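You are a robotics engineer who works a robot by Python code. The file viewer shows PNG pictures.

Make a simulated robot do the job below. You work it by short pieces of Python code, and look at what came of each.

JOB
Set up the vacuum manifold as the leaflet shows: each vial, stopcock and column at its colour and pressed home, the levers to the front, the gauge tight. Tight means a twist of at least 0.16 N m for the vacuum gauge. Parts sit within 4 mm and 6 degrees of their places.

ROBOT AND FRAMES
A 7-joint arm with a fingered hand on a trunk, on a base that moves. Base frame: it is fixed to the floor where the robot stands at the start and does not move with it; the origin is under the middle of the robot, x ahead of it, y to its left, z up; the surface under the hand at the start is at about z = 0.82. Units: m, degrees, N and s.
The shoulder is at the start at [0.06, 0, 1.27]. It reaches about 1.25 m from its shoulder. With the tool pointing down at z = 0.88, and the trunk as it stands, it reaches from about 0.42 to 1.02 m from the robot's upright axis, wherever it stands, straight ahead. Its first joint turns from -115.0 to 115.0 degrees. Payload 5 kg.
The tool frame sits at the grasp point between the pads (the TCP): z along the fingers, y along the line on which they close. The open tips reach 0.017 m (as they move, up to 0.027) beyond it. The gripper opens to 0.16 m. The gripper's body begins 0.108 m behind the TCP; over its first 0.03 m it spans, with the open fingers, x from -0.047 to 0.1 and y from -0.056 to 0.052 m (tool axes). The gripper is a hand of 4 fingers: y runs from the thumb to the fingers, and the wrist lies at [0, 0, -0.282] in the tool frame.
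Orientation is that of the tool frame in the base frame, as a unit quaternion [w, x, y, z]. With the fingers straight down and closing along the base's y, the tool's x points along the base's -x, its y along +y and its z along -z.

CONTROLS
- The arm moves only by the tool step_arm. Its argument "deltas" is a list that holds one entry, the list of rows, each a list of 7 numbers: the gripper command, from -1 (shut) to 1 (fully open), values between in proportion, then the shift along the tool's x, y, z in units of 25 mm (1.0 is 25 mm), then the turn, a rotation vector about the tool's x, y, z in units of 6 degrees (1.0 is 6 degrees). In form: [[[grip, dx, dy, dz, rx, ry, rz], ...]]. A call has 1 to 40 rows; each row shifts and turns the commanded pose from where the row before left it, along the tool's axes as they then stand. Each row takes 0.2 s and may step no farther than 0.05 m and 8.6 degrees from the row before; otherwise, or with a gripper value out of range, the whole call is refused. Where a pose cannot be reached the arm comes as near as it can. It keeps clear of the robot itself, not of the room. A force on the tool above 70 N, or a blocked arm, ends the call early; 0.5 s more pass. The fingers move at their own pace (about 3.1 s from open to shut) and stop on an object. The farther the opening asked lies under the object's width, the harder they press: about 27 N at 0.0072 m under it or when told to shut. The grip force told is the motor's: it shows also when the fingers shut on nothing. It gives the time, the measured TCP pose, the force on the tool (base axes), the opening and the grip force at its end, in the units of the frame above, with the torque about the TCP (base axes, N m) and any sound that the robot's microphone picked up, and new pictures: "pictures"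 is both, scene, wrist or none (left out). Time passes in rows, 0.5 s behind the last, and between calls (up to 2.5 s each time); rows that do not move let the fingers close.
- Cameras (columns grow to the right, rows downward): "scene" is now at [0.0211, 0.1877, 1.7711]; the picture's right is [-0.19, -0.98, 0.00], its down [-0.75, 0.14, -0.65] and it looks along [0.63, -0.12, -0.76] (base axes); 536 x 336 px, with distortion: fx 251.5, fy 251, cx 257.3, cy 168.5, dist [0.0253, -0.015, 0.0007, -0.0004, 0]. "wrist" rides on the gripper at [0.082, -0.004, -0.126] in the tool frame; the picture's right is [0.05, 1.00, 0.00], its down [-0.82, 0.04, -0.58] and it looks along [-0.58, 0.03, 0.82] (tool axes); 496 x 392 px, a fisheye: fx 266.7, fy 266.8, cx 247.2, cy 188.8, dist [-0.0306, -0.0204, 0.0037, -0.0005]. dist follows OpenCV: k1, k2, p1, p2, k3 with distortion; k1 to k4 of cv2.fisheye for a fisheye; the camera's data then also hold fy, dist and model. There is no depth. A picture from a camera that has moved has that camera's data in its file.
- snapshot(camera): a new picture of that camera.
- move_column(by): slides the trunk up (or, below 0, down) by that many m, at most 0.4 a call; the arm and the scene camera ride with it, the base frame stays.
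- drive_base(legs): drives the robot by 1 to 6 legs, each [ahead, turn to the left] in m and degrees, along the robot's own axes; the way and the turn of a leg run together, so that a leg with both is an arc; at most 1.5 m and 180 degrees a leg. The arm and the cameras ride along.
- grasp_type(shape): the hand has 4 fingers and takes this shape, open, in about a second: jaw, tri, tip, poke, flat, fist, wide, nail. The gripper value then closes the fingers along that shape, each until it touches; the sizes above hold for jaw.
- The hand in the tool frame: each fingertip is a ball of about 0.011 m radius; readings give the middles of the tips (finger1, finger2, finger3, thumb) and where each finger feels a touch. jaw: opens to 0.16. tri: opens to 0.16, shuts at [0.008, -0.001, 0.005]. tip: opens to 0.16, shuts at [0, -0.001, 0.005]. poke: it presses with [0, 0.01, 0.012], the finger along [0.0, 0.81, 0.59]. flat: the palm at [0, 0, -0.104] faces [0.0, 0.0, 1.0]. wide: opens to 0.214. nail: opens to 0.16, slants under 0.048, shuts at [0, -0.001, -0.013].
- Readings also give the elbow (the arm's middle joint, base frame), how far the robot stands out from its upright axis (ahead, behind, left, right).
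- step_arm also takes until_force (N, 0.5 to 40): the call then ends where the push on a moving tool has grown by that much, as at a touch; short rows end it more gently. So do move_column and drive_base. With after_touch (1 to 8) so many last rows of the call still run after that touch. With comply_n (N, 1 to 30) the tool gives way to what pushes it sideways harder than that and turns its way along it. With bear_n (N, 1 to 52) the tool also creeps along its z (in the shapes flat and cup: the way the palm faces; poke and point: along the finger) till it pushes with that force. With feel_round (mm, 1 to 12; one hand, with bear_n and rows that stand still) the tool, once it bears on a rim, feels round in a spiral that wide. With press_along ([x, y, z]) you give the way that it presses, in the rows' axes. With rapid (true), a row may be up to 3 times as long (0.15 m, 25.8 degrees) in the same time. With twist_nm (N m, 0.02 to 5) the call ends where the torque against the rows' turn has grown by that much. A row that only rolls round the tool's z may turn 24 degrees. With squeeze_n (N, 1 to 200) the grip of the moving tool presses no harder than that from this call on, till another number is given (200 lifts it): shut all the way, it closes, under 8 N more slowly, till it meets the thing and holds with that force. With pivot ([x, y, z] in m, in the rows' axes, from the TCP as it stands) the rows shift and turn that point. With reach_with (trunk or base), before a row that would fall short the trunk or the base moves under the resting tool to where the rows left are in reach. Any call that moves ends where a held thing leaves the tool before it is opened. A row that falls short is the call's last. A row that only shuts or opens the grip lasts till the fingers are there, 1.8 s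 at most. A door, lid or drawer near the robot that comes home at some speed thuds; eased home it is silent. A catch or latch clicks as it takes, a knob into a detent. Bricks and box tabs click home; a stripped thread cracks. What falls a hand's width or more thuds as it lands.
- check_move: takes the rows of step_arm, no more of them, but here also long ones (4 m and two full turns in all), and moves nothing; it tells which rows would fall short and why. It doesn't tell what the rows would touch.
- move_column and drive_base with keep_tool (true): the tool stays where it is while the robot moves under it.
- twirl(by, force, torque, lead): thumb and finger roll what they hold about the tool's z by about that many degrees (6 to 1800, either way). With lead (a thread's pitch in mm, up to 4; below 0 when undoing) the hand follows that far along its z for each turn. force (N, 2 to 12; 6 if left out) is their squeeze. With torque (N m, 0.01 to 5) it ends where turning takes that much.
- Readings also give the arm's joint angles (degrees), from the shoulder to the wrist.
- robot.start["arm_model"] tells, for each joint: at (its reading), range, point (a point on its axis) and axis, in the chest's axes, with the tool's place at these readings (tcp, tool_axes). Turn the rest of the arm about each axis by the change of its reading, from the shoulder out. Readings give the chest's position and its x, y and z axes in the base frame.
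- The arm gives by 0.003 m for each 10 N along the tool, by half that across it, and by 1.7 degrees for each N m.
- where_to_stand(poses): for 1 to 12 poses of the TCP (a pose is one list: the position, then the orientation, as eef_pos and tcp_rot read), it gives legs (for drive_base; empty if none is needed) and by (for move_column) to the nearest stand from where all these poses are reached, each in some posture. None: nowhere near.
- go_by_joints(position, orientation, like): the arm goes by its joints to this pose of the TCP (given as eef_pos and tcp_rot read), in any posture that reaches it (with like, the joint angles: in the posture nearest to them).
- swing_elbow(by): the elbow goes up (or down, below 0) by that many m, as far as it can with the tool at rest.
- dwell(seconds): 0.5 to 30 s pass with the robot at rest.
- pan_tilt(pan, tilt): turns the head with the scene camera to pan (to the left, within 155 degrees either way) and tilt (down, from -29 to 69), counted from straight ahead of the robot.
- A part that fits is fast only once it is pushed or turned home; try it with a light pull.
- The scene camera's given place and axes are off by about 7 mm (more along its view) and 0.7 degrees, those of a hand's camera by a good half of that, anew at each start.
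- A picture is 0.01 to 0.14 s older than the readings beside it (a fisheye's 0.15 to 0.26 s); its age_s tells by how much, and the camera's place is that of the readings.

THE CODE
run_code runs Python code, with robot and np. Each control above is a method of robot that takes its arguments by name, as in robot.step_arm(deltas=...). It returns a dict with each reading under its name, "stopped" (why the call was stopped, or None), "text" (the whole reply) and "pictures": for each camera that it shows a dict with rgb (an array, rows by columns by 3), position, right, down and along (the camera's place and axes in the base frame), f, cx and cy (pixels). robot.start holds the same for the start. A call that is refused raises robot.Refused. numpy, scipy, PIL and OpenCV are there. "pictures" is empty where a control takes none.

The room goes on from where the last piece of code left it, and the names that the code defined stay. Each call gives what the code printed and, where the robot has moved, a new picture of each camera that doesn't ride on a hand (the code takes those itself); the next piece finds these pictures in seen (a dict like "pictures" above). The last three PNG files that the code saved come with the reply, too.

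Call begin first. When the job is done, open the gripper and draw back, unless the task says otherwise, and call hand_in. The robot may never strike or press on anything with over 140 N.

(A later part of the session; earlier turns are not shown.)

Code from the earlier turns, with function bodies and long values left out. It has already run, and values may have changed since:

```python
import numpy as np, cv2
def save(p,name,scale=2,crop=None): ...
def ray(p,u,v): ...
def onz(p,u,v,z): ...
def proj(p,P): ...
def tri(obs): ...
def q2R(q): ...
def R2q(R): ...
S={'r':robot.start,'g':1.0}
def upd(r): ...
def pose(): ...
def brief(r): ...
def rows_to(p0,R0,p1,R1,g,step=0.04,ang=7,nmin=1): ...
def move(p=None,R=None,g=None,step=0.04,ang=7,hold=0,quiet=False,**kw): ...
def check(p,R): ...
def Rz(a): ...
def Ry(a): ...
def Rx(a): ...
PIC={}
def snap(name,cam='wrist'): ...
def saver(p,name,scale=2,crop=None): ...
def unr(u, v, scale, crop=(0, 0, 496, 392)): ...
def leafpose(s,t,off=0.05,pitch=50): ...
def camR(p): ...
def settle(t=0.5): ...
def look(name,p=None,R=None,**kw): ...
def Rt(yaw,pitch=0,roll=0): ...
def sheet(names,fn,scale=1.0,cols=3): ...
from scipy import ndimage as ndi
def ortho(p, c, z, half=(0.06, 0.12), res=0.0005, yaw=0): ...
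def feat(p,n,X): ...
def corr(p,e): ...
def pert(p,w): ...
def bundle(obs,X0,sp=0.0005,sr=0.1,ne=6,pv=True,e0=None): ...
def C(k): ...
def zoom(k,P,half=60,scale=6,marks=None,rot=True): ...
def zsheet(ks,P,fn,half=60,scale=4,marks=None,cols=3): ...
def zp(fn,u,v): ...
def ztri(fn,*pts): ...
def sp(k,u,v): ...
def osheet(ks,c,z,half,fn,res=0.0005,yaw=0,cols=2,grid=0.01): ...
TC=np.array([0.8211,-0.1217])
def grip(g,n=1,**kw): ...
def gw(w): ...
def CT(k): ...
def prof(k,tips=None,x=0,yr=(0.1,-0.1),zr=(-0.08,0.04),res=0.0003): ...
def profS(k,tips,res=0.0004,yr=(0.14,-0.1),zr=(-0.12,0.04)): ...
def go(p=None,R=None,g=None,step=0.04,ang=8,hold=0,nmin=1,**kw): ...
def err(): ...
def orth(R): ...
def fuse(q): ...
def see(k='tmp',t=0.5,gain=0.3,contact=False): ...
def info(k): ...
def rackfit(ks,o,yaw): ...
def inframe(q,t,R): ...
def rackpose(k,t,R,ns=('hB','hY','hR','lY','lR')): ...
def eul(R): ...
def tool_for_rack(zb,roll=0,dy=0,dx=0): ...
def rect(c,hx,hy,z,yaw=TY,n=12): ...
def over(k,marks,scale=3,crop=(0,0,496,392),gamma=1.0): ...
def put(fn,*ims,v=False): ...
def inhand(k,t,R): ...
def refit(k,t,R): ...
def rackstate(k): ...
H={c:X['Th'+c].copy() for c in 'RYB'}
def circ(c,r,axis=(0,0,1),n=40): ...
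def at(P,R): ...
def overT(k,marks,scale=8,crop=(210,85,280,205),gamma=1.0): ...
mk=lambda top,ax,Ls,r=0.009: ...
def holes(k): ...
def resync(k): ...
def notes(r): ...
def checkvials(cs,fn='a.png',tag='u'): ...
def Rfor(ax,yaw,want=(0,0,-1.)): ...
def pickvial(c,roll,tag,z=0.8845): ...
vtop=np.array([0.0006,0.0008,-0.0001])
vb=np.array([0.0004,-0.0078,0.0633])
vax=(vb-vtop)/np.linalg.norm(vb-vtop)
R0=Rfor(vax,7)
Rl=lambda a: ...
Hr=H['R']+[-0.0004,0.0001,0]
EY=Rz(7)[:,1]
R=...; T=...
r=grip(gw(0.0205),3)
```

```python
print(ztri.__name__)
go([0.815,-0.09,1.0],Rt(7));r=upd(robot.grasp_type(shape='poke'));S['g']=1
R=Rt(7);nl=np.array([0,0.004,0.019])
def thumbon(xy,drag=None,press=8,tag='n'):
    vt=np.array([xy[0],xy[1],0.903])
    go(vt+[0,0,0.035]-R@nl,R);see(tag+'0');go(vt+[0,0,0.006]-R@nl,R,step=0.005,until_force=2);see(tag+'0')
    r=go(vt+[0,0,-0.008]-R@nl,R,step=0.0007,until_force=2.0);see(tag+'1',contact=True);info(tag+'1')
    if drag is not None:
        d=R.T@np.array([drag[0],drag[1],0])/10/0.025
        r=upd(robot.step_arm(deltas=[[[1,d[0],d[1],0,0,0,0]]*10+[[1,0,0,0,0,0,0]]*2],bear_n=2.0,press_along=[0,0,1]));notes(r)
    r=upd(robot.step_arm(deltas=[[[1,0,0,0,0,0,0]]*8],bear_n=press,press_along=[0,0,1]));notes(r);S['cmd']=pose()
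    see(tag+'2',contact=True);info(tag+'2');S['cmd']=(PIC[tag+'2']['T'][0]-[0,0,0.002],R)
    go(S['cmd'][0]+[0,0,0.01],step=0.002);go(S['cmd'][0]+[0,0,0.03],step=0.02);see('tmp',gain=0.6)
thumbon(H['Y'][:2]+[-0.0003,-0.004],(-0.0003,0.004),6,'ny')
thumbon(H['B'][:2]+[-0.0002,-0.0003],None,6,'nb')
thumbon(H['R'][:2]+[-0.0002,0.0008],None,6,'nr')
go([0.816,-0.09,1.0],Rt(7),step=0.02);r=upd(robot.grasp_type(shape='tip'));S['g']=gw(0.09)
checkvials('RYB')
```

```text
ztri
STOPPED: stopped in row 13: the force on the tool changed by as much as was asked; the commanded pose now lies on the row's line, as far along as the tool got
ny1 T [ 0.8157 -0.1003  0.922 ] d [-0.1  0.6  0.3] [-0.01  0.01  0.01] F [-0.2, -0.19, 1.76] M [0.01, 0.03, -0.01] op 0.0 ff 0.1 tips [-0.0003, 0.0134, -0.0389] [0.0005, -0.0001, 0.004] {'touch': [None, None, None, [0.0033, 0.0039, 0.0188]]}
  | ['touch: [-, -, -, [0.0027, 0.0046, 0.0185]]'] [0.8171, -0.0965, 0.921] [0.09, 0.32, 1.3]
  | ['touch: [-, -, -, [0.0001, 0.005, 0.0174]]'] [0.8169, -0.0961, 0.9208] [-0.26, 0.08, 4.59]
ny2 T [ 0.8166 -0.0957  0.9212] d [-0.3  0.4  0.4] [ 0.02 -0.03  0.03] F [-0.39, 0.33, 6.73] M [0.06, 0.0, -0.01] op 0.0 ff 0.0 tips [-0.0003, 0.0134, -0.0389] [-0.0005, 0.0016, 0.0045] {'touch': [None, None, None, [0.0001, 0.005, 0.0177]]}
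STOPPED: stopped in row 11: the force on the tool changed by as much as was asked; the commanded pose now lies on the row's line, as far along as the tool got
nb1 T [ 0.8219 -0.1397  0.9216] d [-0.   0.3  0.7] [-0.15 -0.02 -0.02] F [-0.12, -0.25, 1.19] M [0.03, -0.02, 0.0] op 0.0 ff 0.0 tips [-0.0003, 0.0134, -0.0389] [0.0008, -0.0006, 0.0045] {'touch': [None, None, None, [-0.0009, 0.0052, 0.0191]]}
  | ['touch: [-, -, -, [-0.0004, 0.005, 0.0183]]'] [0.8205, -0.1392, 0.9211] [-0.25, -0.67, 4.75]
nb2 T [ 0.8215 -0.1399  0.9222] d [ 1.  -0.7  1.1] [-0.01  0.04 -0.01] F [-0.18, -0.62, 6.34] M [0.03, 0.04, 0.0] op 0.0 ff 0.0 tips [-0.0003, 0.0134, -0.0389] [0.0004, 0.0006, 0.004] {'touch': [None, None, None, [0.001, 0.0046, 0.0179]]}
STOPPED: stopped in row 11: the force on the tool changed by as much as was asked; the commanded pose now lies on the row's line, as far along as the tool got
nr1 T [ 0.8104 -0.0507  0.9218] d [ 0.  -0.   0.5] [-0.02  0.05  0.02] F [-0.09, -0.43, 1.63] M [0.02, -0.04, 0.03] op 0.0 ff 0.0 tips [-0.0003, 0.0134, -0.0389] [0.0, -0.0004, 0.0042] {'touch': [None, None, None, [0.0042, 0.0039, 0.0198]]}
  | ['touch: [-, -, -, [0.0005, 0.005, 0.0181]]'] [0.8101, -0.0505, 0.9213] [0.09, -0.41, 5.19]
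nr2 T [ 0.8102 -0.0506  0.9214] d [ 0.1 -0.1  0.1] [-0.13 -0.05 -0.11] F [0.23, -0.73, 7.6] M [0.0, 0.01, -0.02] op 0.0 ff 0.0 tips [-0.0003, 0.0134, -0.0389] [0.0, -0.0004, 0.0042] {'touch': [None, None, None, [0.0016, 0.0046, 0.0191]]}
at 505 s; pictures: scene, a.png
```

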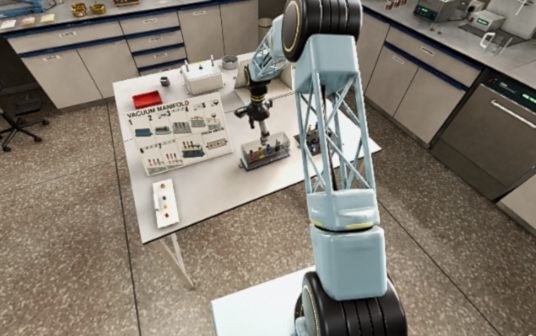

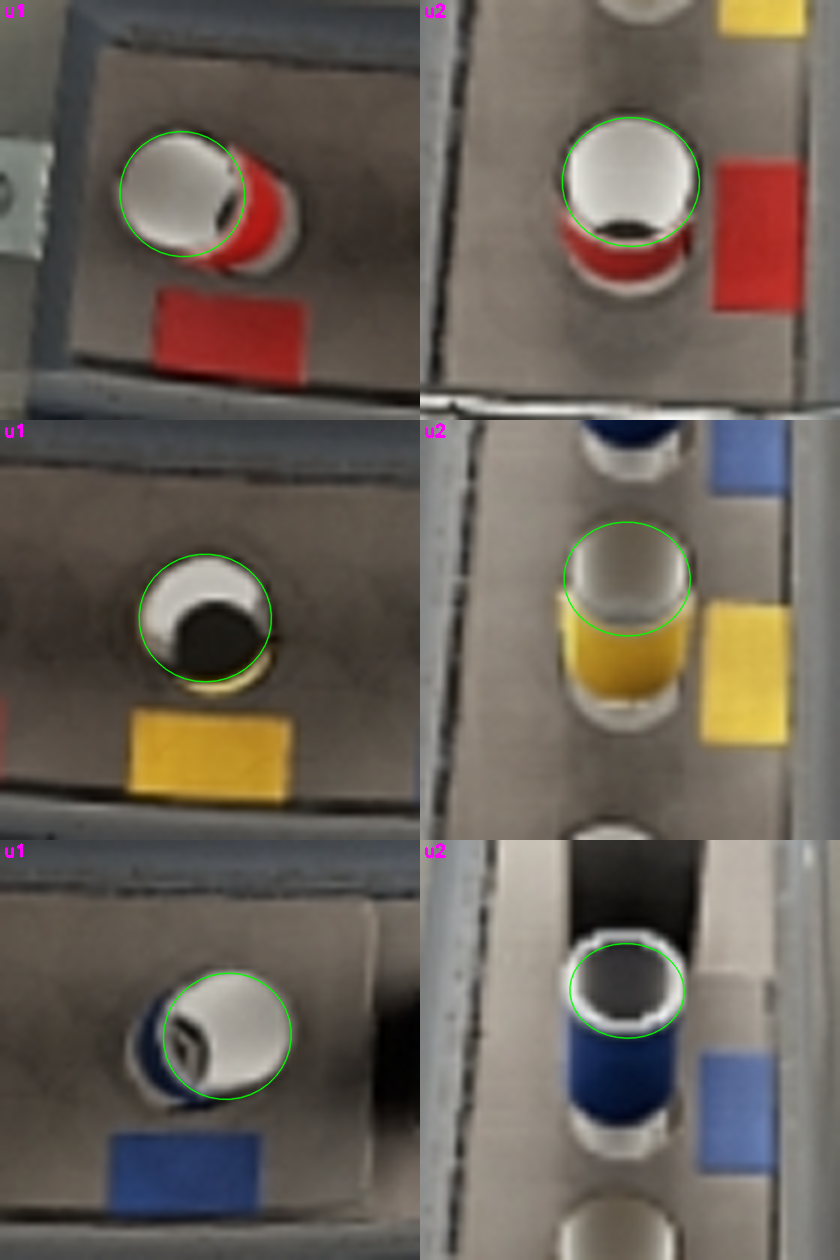

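```python
go([0.72,0.15,1.05],Rt(-45))
vs=[('L0',[0.69,0.37,1.0],Rt(0,0)),('L1',[0.70,0.38,1.0],Rt(-90,0)),('L2',[0.69,0.38,1.0],Rt(-180,0)),('L3',[0.69,0.38,1.0],Rt(-270,0))]
for k,P,R in vs:
    go(P,R,g=gw(0.12));see(k,0.7);print(k,PIC[k]['r']['joint angles'],PIC[k]['dcmd'])
sheet([v[0] for v in vs],'a.png',1.6,2)
```

```text
L0 [-10.6, 49.0, 29.4, 92.0, -30.3, 47.2, -37.4] (array([-1.4665,  0.1838,  1.152 ]), array([ 0.    , -0.0729, -0.0928]))
L1 [-24.9, 46.9, 8.4, 89.1, -8.3, 44.7, 36.6] (array([-0.8005,  0.8975,  0.027 ]), array([ 0.2296,  0.2991, -0.17  ]))
L2 [-40.1, 46.6, -13.3, 90.7, 13.9, 44.4, 110.7] (array([ 0.376 ,  0.8172, -0.1167]), array([0.0083, 0.1171, 0.1288]))
L3 [-66.1, 61.3, -56.6, 91.0, 57.5, 60.5, 172.5] (array([0.8833, 0.8852, 1.2442]), array([ 0.2147, -0.2728,  0.023 ]))
at 520 s; pictures: scene, a.png
```

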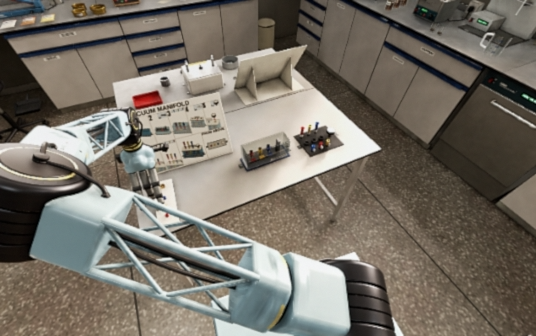

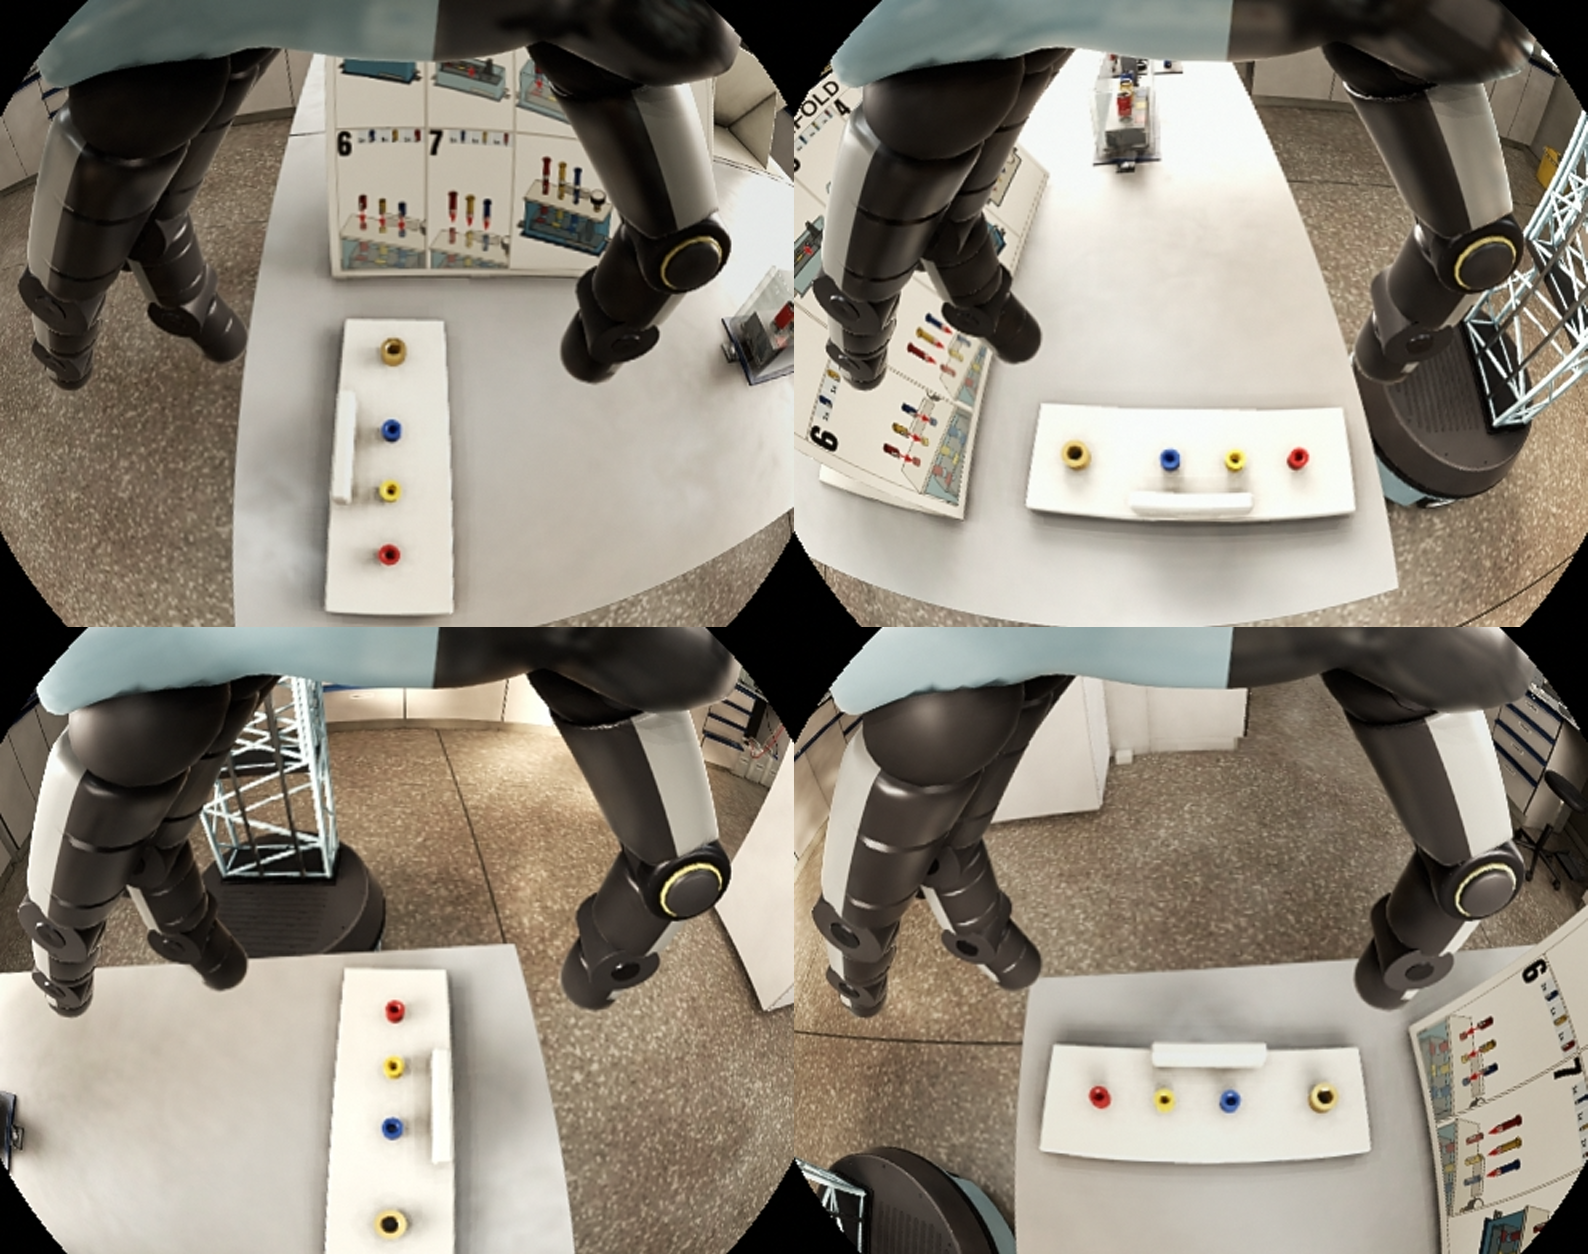

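```python
go([0.69,0.33,1.03],Rt(-135));go([0.69,0.30,1.03],Rt(0));go([0.69,0.28,1.0],Rt(85))
R=Rt(88,-52);print(check([0.70,0.29,0.90],R))
go([0.70,0.28,0.97],R);r=go([0.70,0.29,0.885],R,step=0.01,until_force=4);see('L4');info('L4');print(PIC['L4']['r']['joint angles'])
put('a.png',over('L4',[],5,(110,90,390,230)))
zsheet(['L0','L1','L2','L3'],[0.70,0.385,0.85],'b.png',90,4,None,2)
```

```text
every row is in reach
fingertips at the last pose, as now bent (base frame): [[0.573, 0.265, 0.887], [0.63, 0.298, 0.897], [0.577, 0.304, 0.933], [0.771, 0.292, 0.898]]
L4 T [0.7007 0.2903 0.8852] d [1.1 0.6 0.3] [-0.06 -0.02  0.05] F [-0.1, 0.23, -0.34] M [-0.01, 0.02, -0.01] op 0.1173 ff 0.0 tips [-0.0001, 0.07, 0.0061] [-0.0002, -0.0727, 0.0048] {}
[37.9, 85.9, 61.9, 102.4, -34.0, 22.3, -161.4]
at 536 s; pictures: scene, a.png, b.png
```

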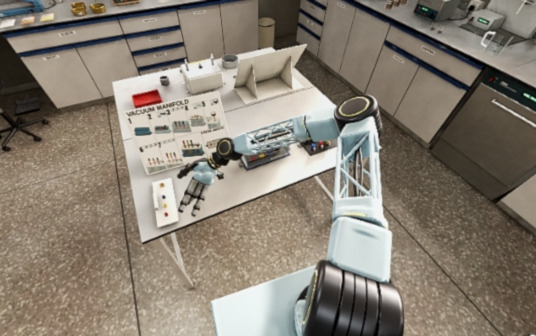

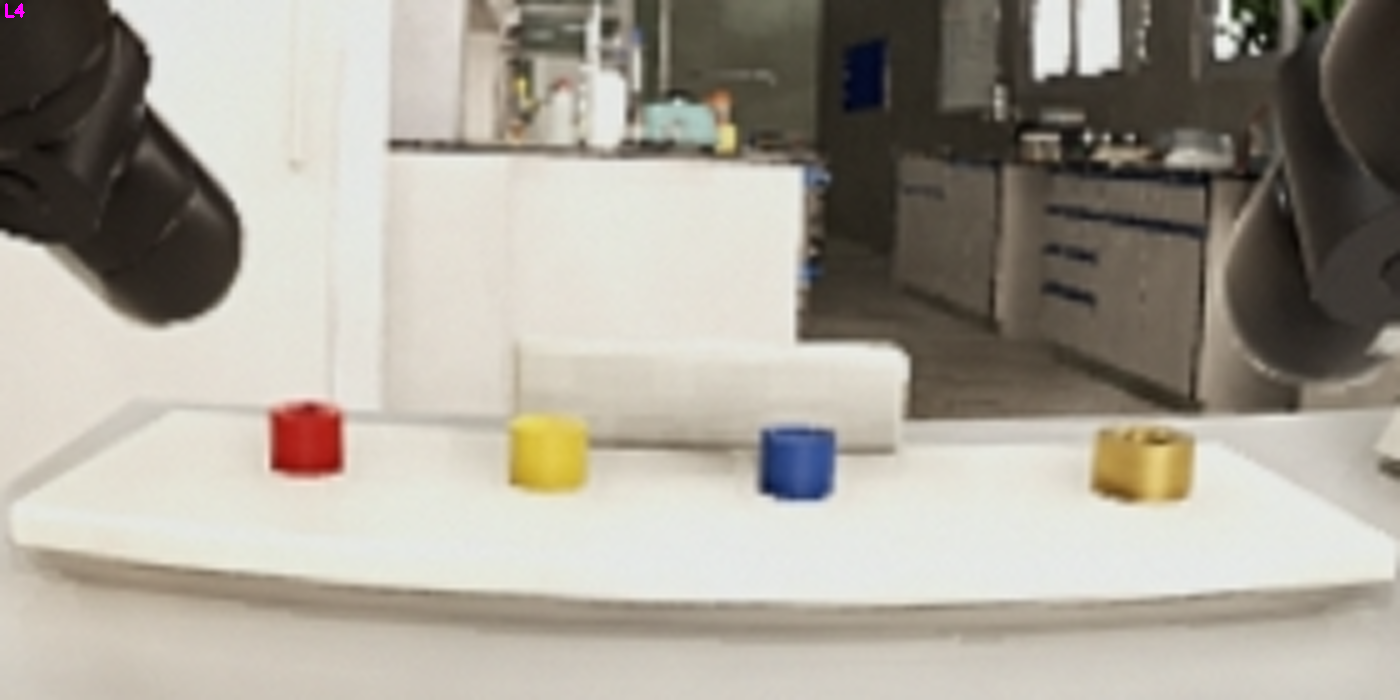

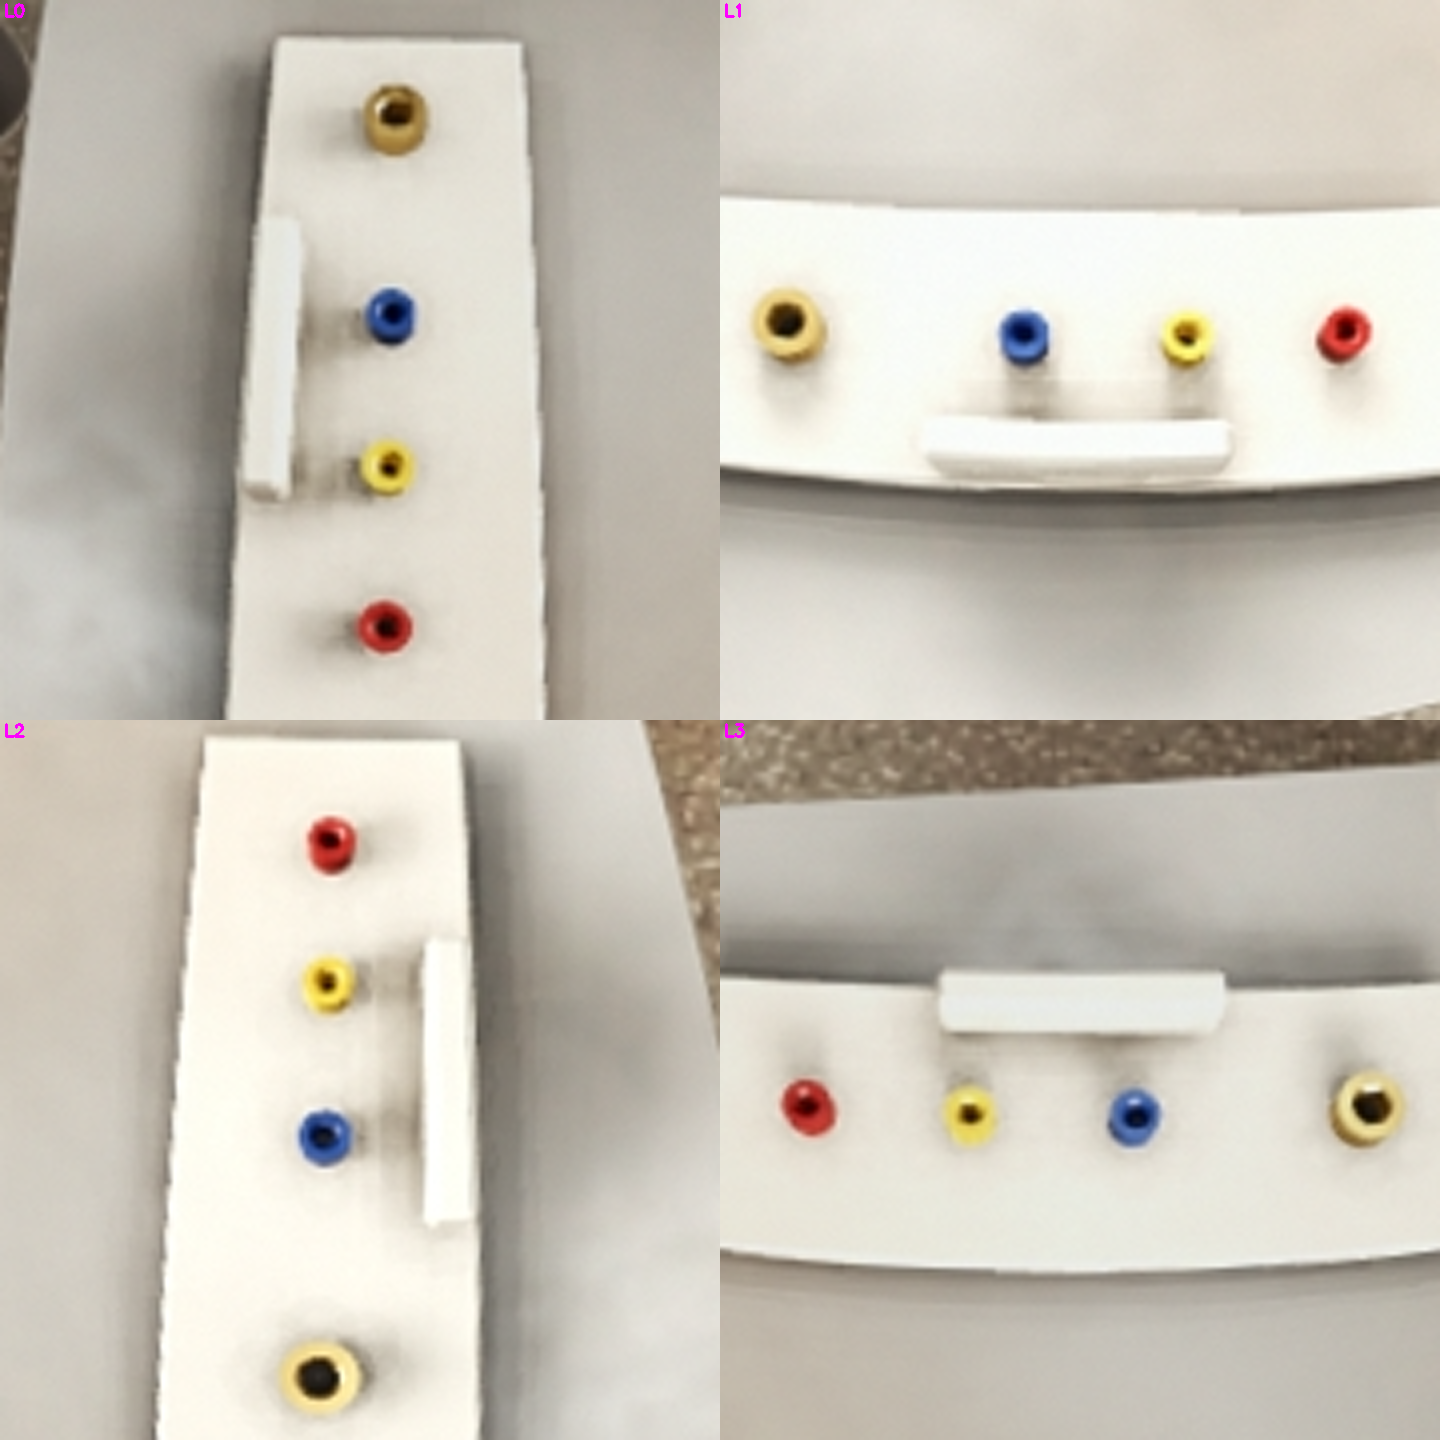

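```python
print(PIC['L4']['r']['elbow'])
go([0.70,0.28,0.97],step=0.02);go([0.69,0.30,1.02],Rt(60));go([0.69,0.36,1.02],Rt(0))
s4=lambda u,v:(C('L4'),)+unr(u,v,5,(110,90,390,230))
LP={}
for n,l,s_ in [('G',[(396,111),(786,319),(319,1377),(1371,1103)],(1146,435)),('B',[(393,312),(1024,333),(323,1136),(1136,1115)],(799,432)),('Y',[(389,465),(1187,334),(327,980),(970,1112)],(549,422)),('R',[(385,627),(1347,329),(330,839),(806,1104)],(307,410))]:
    LP[n],er=tri([zp('b.png',*p) for p in l]+[s4(*s_)]);print(n,LP[n],er)
print('handle',tri([zp('b.png',303,218),zp('b.png',925,417),zp('b.png',425,1222),zp('b.png',1226,997),s4(907,353)]))
print('handle',tri([zp('b.png',292,482),zp('b.png',1230,421),zp('b.png',426,938),zp('b.png',939,997),s4(520,346)]))
sp6=lambda k,u,v:(C(k),)+unr(u%793.6,v%627.2,1.6)
for l in [[(344,319),(1028,507),None,(1358,1048)],[(443,321),(1041,403),None,(1371,1148)],[(328,608),(1355,509),(446,970),(1053,1046)],[(453,612),(1343,407),(344,968),(1040,1148)]]:
    print(tri([sp6('L%d'%i,*p) for i,p in enumerate(l) if p]))
```

```text
[0.4745, -0.2792, 1.2747]
G [0.7823 0.3792 0.845 ] [array([ 0., -0.]), array([0.7, 0.1]), array([ 0.1, -0.4]), array([ 0.3, -0.4]), array([0.9, 0.1])]
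B [0.7159 0.3766 0.8447] [array([0.1, 0.1]), array([0.8, 0.6]), array([-0.1, -0.1]), array([0.6, 0.4]), array([ 0.6, -0.3])]
Y [0.6713 0.3752 0.845 ] [array([0. , 0.1]), array([0.5, 0.4]), array([-0.1, -0.2]), array([0.6, 0.4]), array([ 0.2, -0.2])]
R [0.6264 0.3736 0.8446] [array([-0.2, -0.1]), array([0.6, 0.2]), array([-0.1,  0. ]), array([0.4, 0.4]), array([ 0.1, -0.1])]
handle (array([0.7391, 0.4046, 0.8559]), [array([1.4, 0.6]), array([1., 1.]), array([-1.6,  0.5]), array([ 0.5, -2.3]), array([0.6, 0.1])])
handle (array([0.6617, 0.4018, 0.8552]), [array([ 2.5, -0.5]), array([1.2, 0.8]), array([-0.3, -0.4]), array([ 0.3, -1.9]), array([0.6, 0.8])])
(array([0.8163, 0.422 , 0.8326]), [array([-0.8, -0.5]), array([2. , 0.4]), array([1.5, 0.6])])
(array([0.8188, 0.3395, 0.8346]), [array([0.3, 0.6]), array([0.6, 0.1]), array([ 1.3, -0.6])])
(array([0.5837, 0.4121, 0.8346]), [array([ 0.8, -1.2]), array([1.4, 0.4]), array([ 0.8, -0.1]), array([0.1, 0.9])])
(array([0.5865, 0.3309, 0.8354]), [array([ 0.3, -0.3]), array([1.5, 0.3]), array([-0.4,  0.1]), array([1.2, 0.1])])
at 542 s; pictures: scene
```

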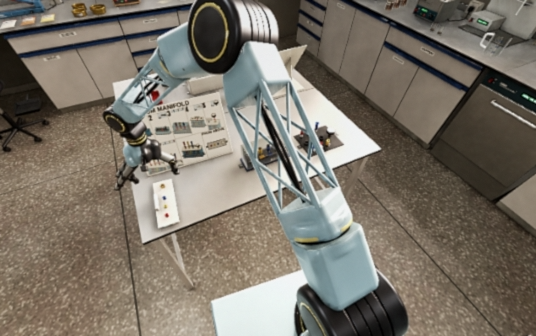

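```python
osheet(['r1','r3','r5','r6'],TC,0.9235,(0.045,0.125),'a.png',0.00025,7,1)
LC=np.array([0.7013,0.3762]);LY=2.06
osheet(['L0','L1','L2','L3'],LC,0.8345,(0.05,0.13),'b.png',0.00028,LY+90,1)
```

```text
at 542 s; pictures: a.png, b.png
```

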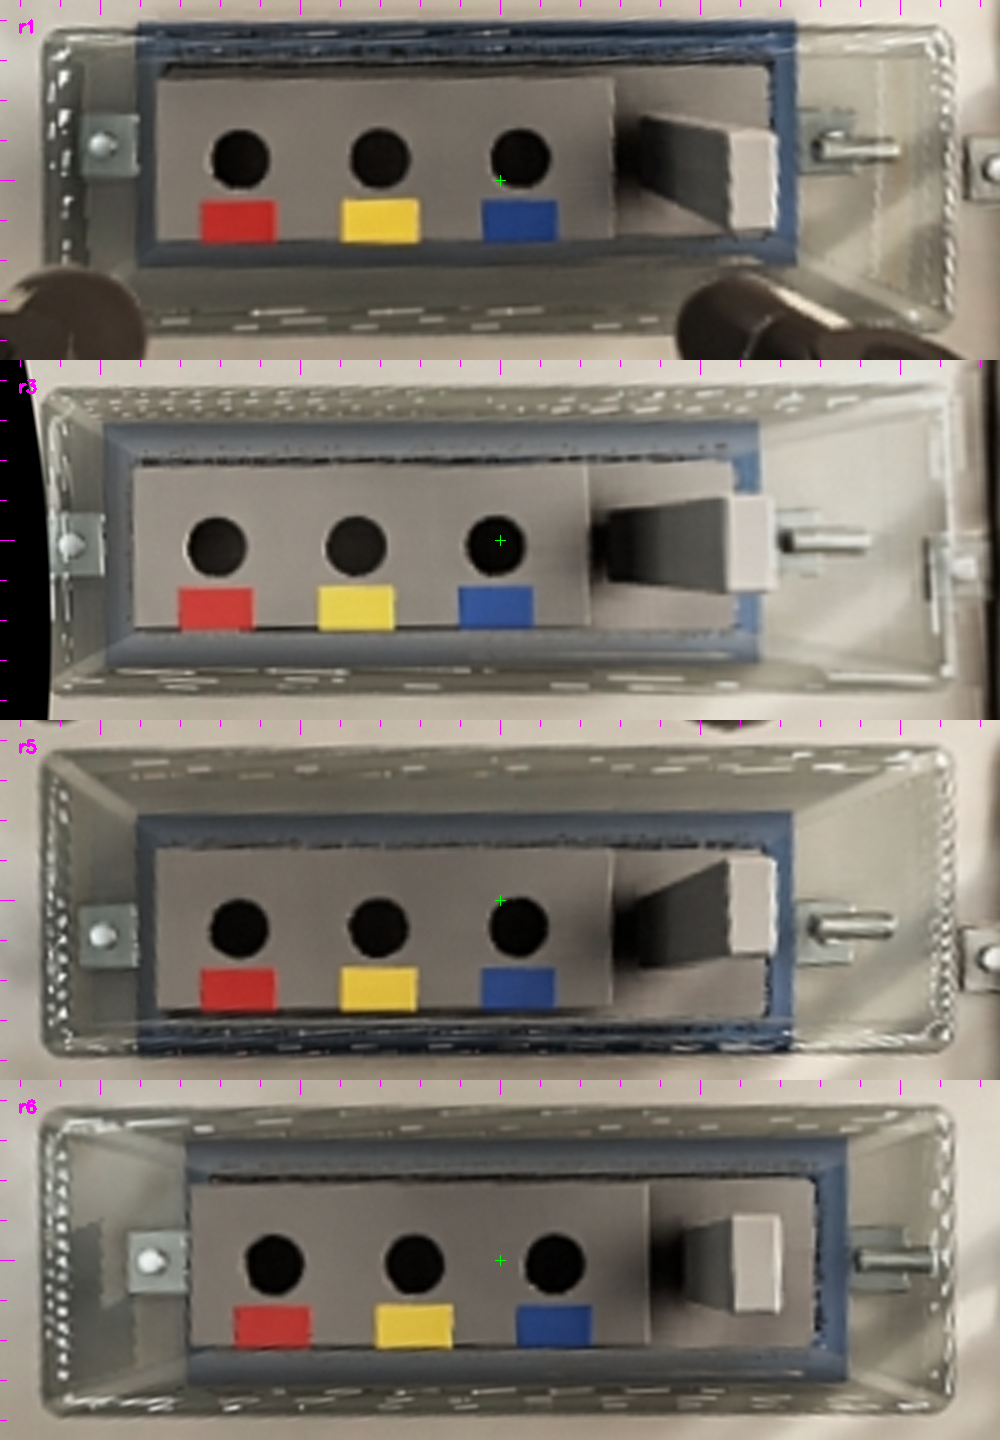

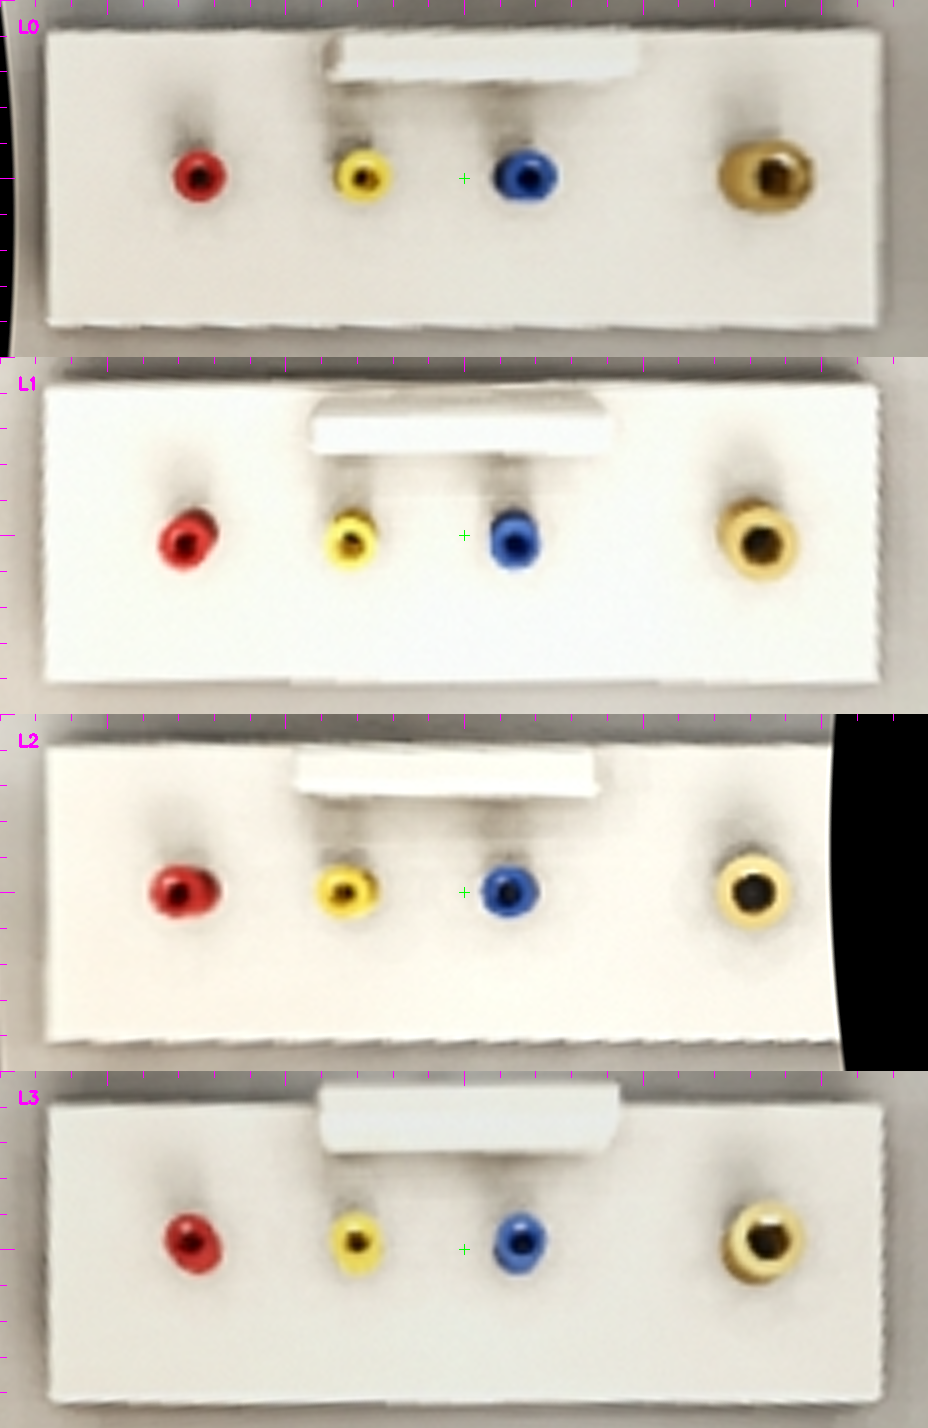

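```python
TC=np.array([0.8209,-0.1215]);TY=7.15
r=upd(robot.grasp_type(shape='jaw'));S['g']=1
R=Rt(LY);hp=np.array([*LC,0])+Rz(LY)@[-0.005,0.0316,0]
go(hp+[0,0.001,0.93],R,g=gw(0.021),hold=4);see('l0');info('l0')
go(hp+[0,0.001,0.88],R,step=0.01,until_force=3);see('l1');info('l1')
lm=lambda c,yaw,z:[rect(c,0.116,0.041,z,yaw),rect(np.array([*c[:2],0])+Rz(yaw)@[0,0.0316,0],0.039,0.006,z+0.0215,yaw)]
put('a.png',*[over(k,lm(LC,LY,0.8345),3,(130,10,380,250)) for k in ['l0','l1']])
```

```text
l0 T [0.6956 0.4083 0.9296] d [ 0.7 -0.5 -0.7] [-0.15  0.    0.06] F [-0.1, -0.33, -0.24] M [-0.01, 0.01, 0.01] op 0.0366 ff 0.1 tips [0.0, 0.0244, 0.006] [0.0006, -0.0362, 0.0034] {}
l1 T [0.6957 0.4079 0.8794] d [ 0.8 -1.1 -1. ] [-0.28 -0.   -0.05] F [-0.22, 0.33, 0.19] M [0.03, 0.0, -0.03] op 0.0216 ff 0.0 tips [-0.0005, 0.0207, 0.0065] [0.0005, -0.024, 0.0046] {}
at 548 s; pictures: scene, a.png
```

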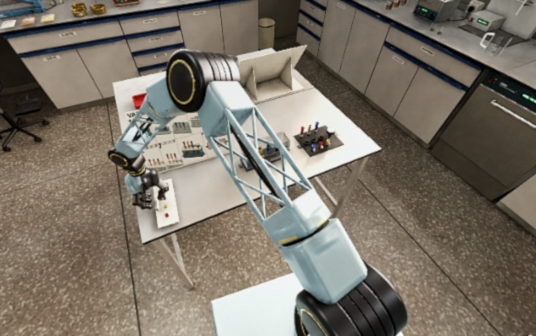

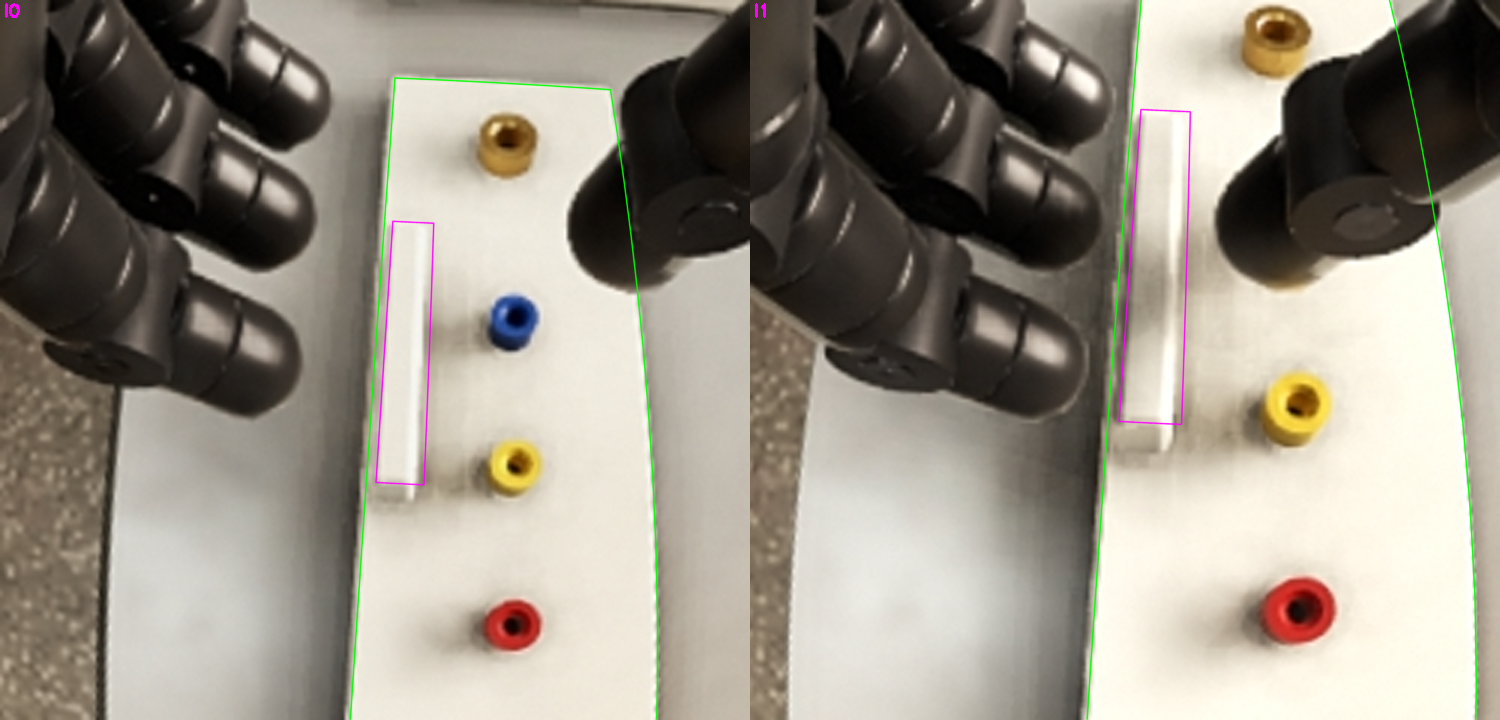

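```python
hp=np.array([*LC,0])+Rz(LY)@[-0.005,0.0326,0]
go(hp+[0,0.001,0.875],R)
r=go(hp+[0,0.001,0.8535],R,step=0.003,until_force=2.5);see('l2');info('l2')
if not r['stopped']:
    r=grip(gw(0.0),4,squeeze_n=27);see('l3');info('l3')
    go(S['cmd'][0]+[0,0,0.015],step=0.003);see('l4');info('l4')
sheet([k for k in ['l2','l3','l4'] if k in PIC],'a.png',1.5,2)
```

```text
l2 T [0.6956 0.4094 0.853 ] d [ 0.8 -0.3 -0.8] [-0.18  0.01  0.04] F [-0.53, 0.17, 0.4] M [0.0, 0.02, -0.01] op 0.0216 ff 0.0 tips [-0.0005, 0.0207, 0.0065] [0.0005, -0.024, 0.0046] {}
l3 T [0.6957 0.4098 0.8528] d [ 0.6  0.4 -0.8] [-0.06  0.07 -0.09] F [-0.21, 0.37, 0.33] M [0.06, -0.01, 0.0] op 0.0094 ff 27.1 tips [0.0006, 0.0143, 0.0066] [0.0002, -0.016, 0.0033] {'touch': [[0.03, 0.0061, 0.0046], [0.0003, 0.0055, 0.0062], [-0.0302, 0.0057, 0.0061], [0.0004, -0.0056, 0.0029]]}
l4 T [0.6961 0.4095 0.8684] d [ 0.9 -0.3  0.6] [-0.07  0.09 -0.03] F [-0.02, 0.2, -1.83] M [0.04, 0.04, 0.0] op 0.0094 ff 26.9 tips [0.0006, 0.0143, 0.0066] [0.0002, -0.016, 0.0033] {'touch': [[0.03, 0.0066, 0.0053], [0.0006, 0.005, 0.006], [-0.0305, 0.006, 0.0063], [0.0, -0.0056, 0.0034]]}
at 555 s; pictures: scene, a.png
```

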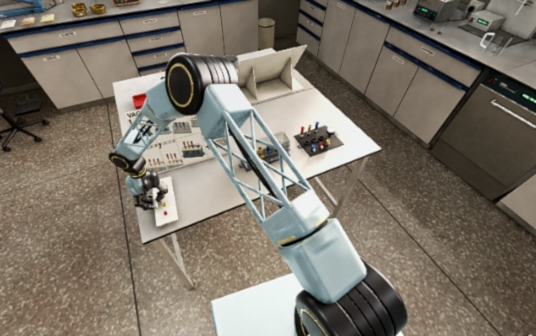

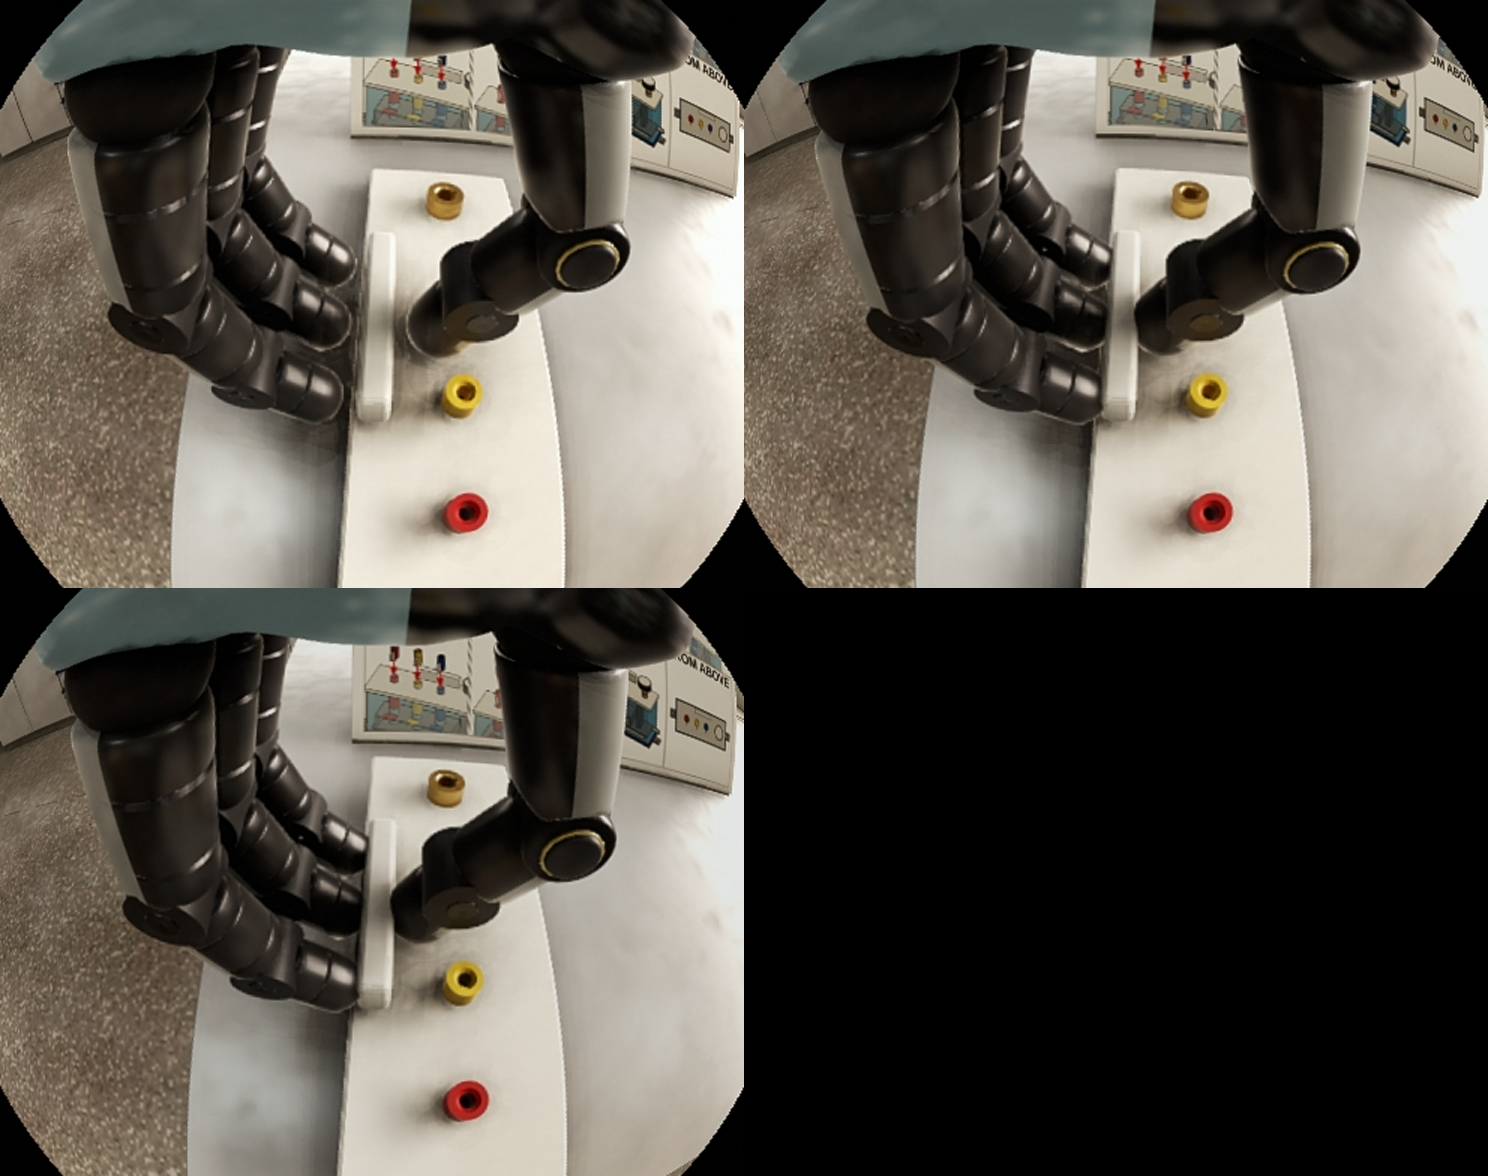

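```python
def chroma(im,c):
    im=im.astype(float)+8;s=im.sum(2)
    if c=='R': return (im[...,0]-im[...,1])/s
    if c=='B': return (im[...,2]-im[...,0])/s
    return (im[...,1]-im[...,2])/s
def blobfit(q,c,top,r,h,axis=(0,0,-1.),sc=6,dbg=False):
    # returns pixel shift between the seen blob and the model cylinder's outline
    axis=np.array(axis,float);pts=np.vstack([circ(top,r,axis),circ(top+axis*h,r,axis)]);uv=proj(q,pts)
    u0,v0=np.floor(uv.min(0)-8).astype(int);u1,v1=np.ceil(uv.max(0)+8).astype(int)
    im=cv2.resize(np.ascontiguousarray(q['rgb'][v0:v1,u0:u1]),None,fx=sc,fy=sc,interpolation=cv2.INTER_LINEAR).astype(float)
    hull=cv2.convexHull(((uv-[u0,v0]+.5)*sc-.5).astype(np.float32));M=np.zeros(im.shape[:2],np.uint8);cv2.fillConvexPoly(M,np.round(hull*16).astype(np.int32),1,8,4);M=M>0
    f={'R':im[...,0]-im[...,1],'B':im[...,2]-im[...,0]}.get(c,im[...,1]-im[...,2])
    ring=M&~ndi.binary_erosion(M,iterations=3*sc);ring&=ndi.binary_erosion(M,iterations=sc)
    inn=np.median(f[ring]);out=np.median(f[~ndi.binary_dilation(M,iterations=4*sc)])
    B=f>(inn+out)/2;lab,n=ndi.label(B);l=np.bincount(lab[M&B]).argmax();B=lab==l
    hb=cv2.convexHull(np.argwhere(B)[:,::-1].astype(np.int32));B2=np.zeros(M.shape,np.uint8);cv2.fillConvexPoly(B2,hb,1);B=B2>0
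    d=(np.argwhere(B).mean(0)-np.argwhere(M).mean(0))[::-1]/sc
    return d,B.sum()/M.sum()
def blobpos(q,c,top,r,h,axis=(0,0,-1.)):
    top=np.array(top,float)
    for i in range(2):
        d,a=blobfit(q,c,top,r,h,axis);mid=top+np.array(axis)*h/2;uv=proj(q,mid)+d
        dr=ray(q,*uv);o=q['position'];n=np.array(axis);top=top+(o+dr*((mid-o)@n)/(dr@n)-mid)
    return top,a
LM={c:np.array([x,0,0.0108]) for c,x in dict(R=-0.0749,Y=-0.030,B=0.0146,G=0.0811).items()};LR=dict(R=0.007,Y=0.007,B=0.007,G=0.0098)
lo=np.array([*LC,0.8345])
for k in ['L0','L1','L2','L3','l0','l1','l2','l3']:
    row=[]
    for c in 'RYBG':
        if k in('l1','l2','l3') and c=='B': continue
        P,a=blobpos(inframe(C(k),lo,Rz(LY)),c,LM[c],LR[c],0.0108);row.append((c,np.round((P-LM[c])[:2]*1000,1).tolist(),round(a,2)))
    print(k,row)
```

```text
L0 [('R', [0.2, 0.5], np.float64(0.98)), ('Y', [0.3, 0.4], np.float64(0.96)), ('B', [1.1, 0.3], np.float64(0.88)), ('G', [-0.2, 0.4], np.float64(0.99))]
L1 [('R', [-1.2, 0.1], np.float64(0.92)), ('Y', [-1.0, 0.4], np.float64(0.95)), ('B', [-0.7, -0.2], np.float64(0.87)), ('G', [-0.5, 0.3], np.float64(1.0))]
L2 [('R', [-0.7, 0.1], np.float64(0.95)), ('Y', [-0.8, 0.1], np.float64(0.95)), ('B', [-0.8, 0.1], np.float64(0.92)), ('G', [-0.5, 0.2], np.float64(1.06))]
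L3 [('R', [0.4, -0.2], np.float64(0.97)), ('Y', [0.3, -0.1], np.float64(0.99)), ('B', [0.6, 0.1], np.float64(0.93)), ('G', [0.8, 0.1], np.float64(1.02))]
l0 [('R', [0.4, 0.4], np.float64(0.95)), ('Y', [0.8, 0.4], np.float64(0.93)), ('B', [1.7, 0.3], np.float64(0.91)), ('G', [0.8, 0.9], np.float64(0.99))]
l1 [('R', [0.4, 0.0], np.float64(0.94)), ('Y', [0.8, -0.1], np.float64(0.94)), ('G', [0.1, 0.2], np.float64(1.01))]
l2 [('R', [0.1, 0.3], np.float64(0.93)), ('Y', [0.3, 0.3], np.float64(0.95)), ('G', [-0.8, 0.9], np.float64(1.0))]
l3 [('R', [0.2, 0.6], np.float64(0.93)), ('Y', [0.7, 0.4], np.float64(0.94)), ('G', [-0.2, 0.6], np.float64(0.99))]
at 555 s; pictures: none, as the robot has not moved
```

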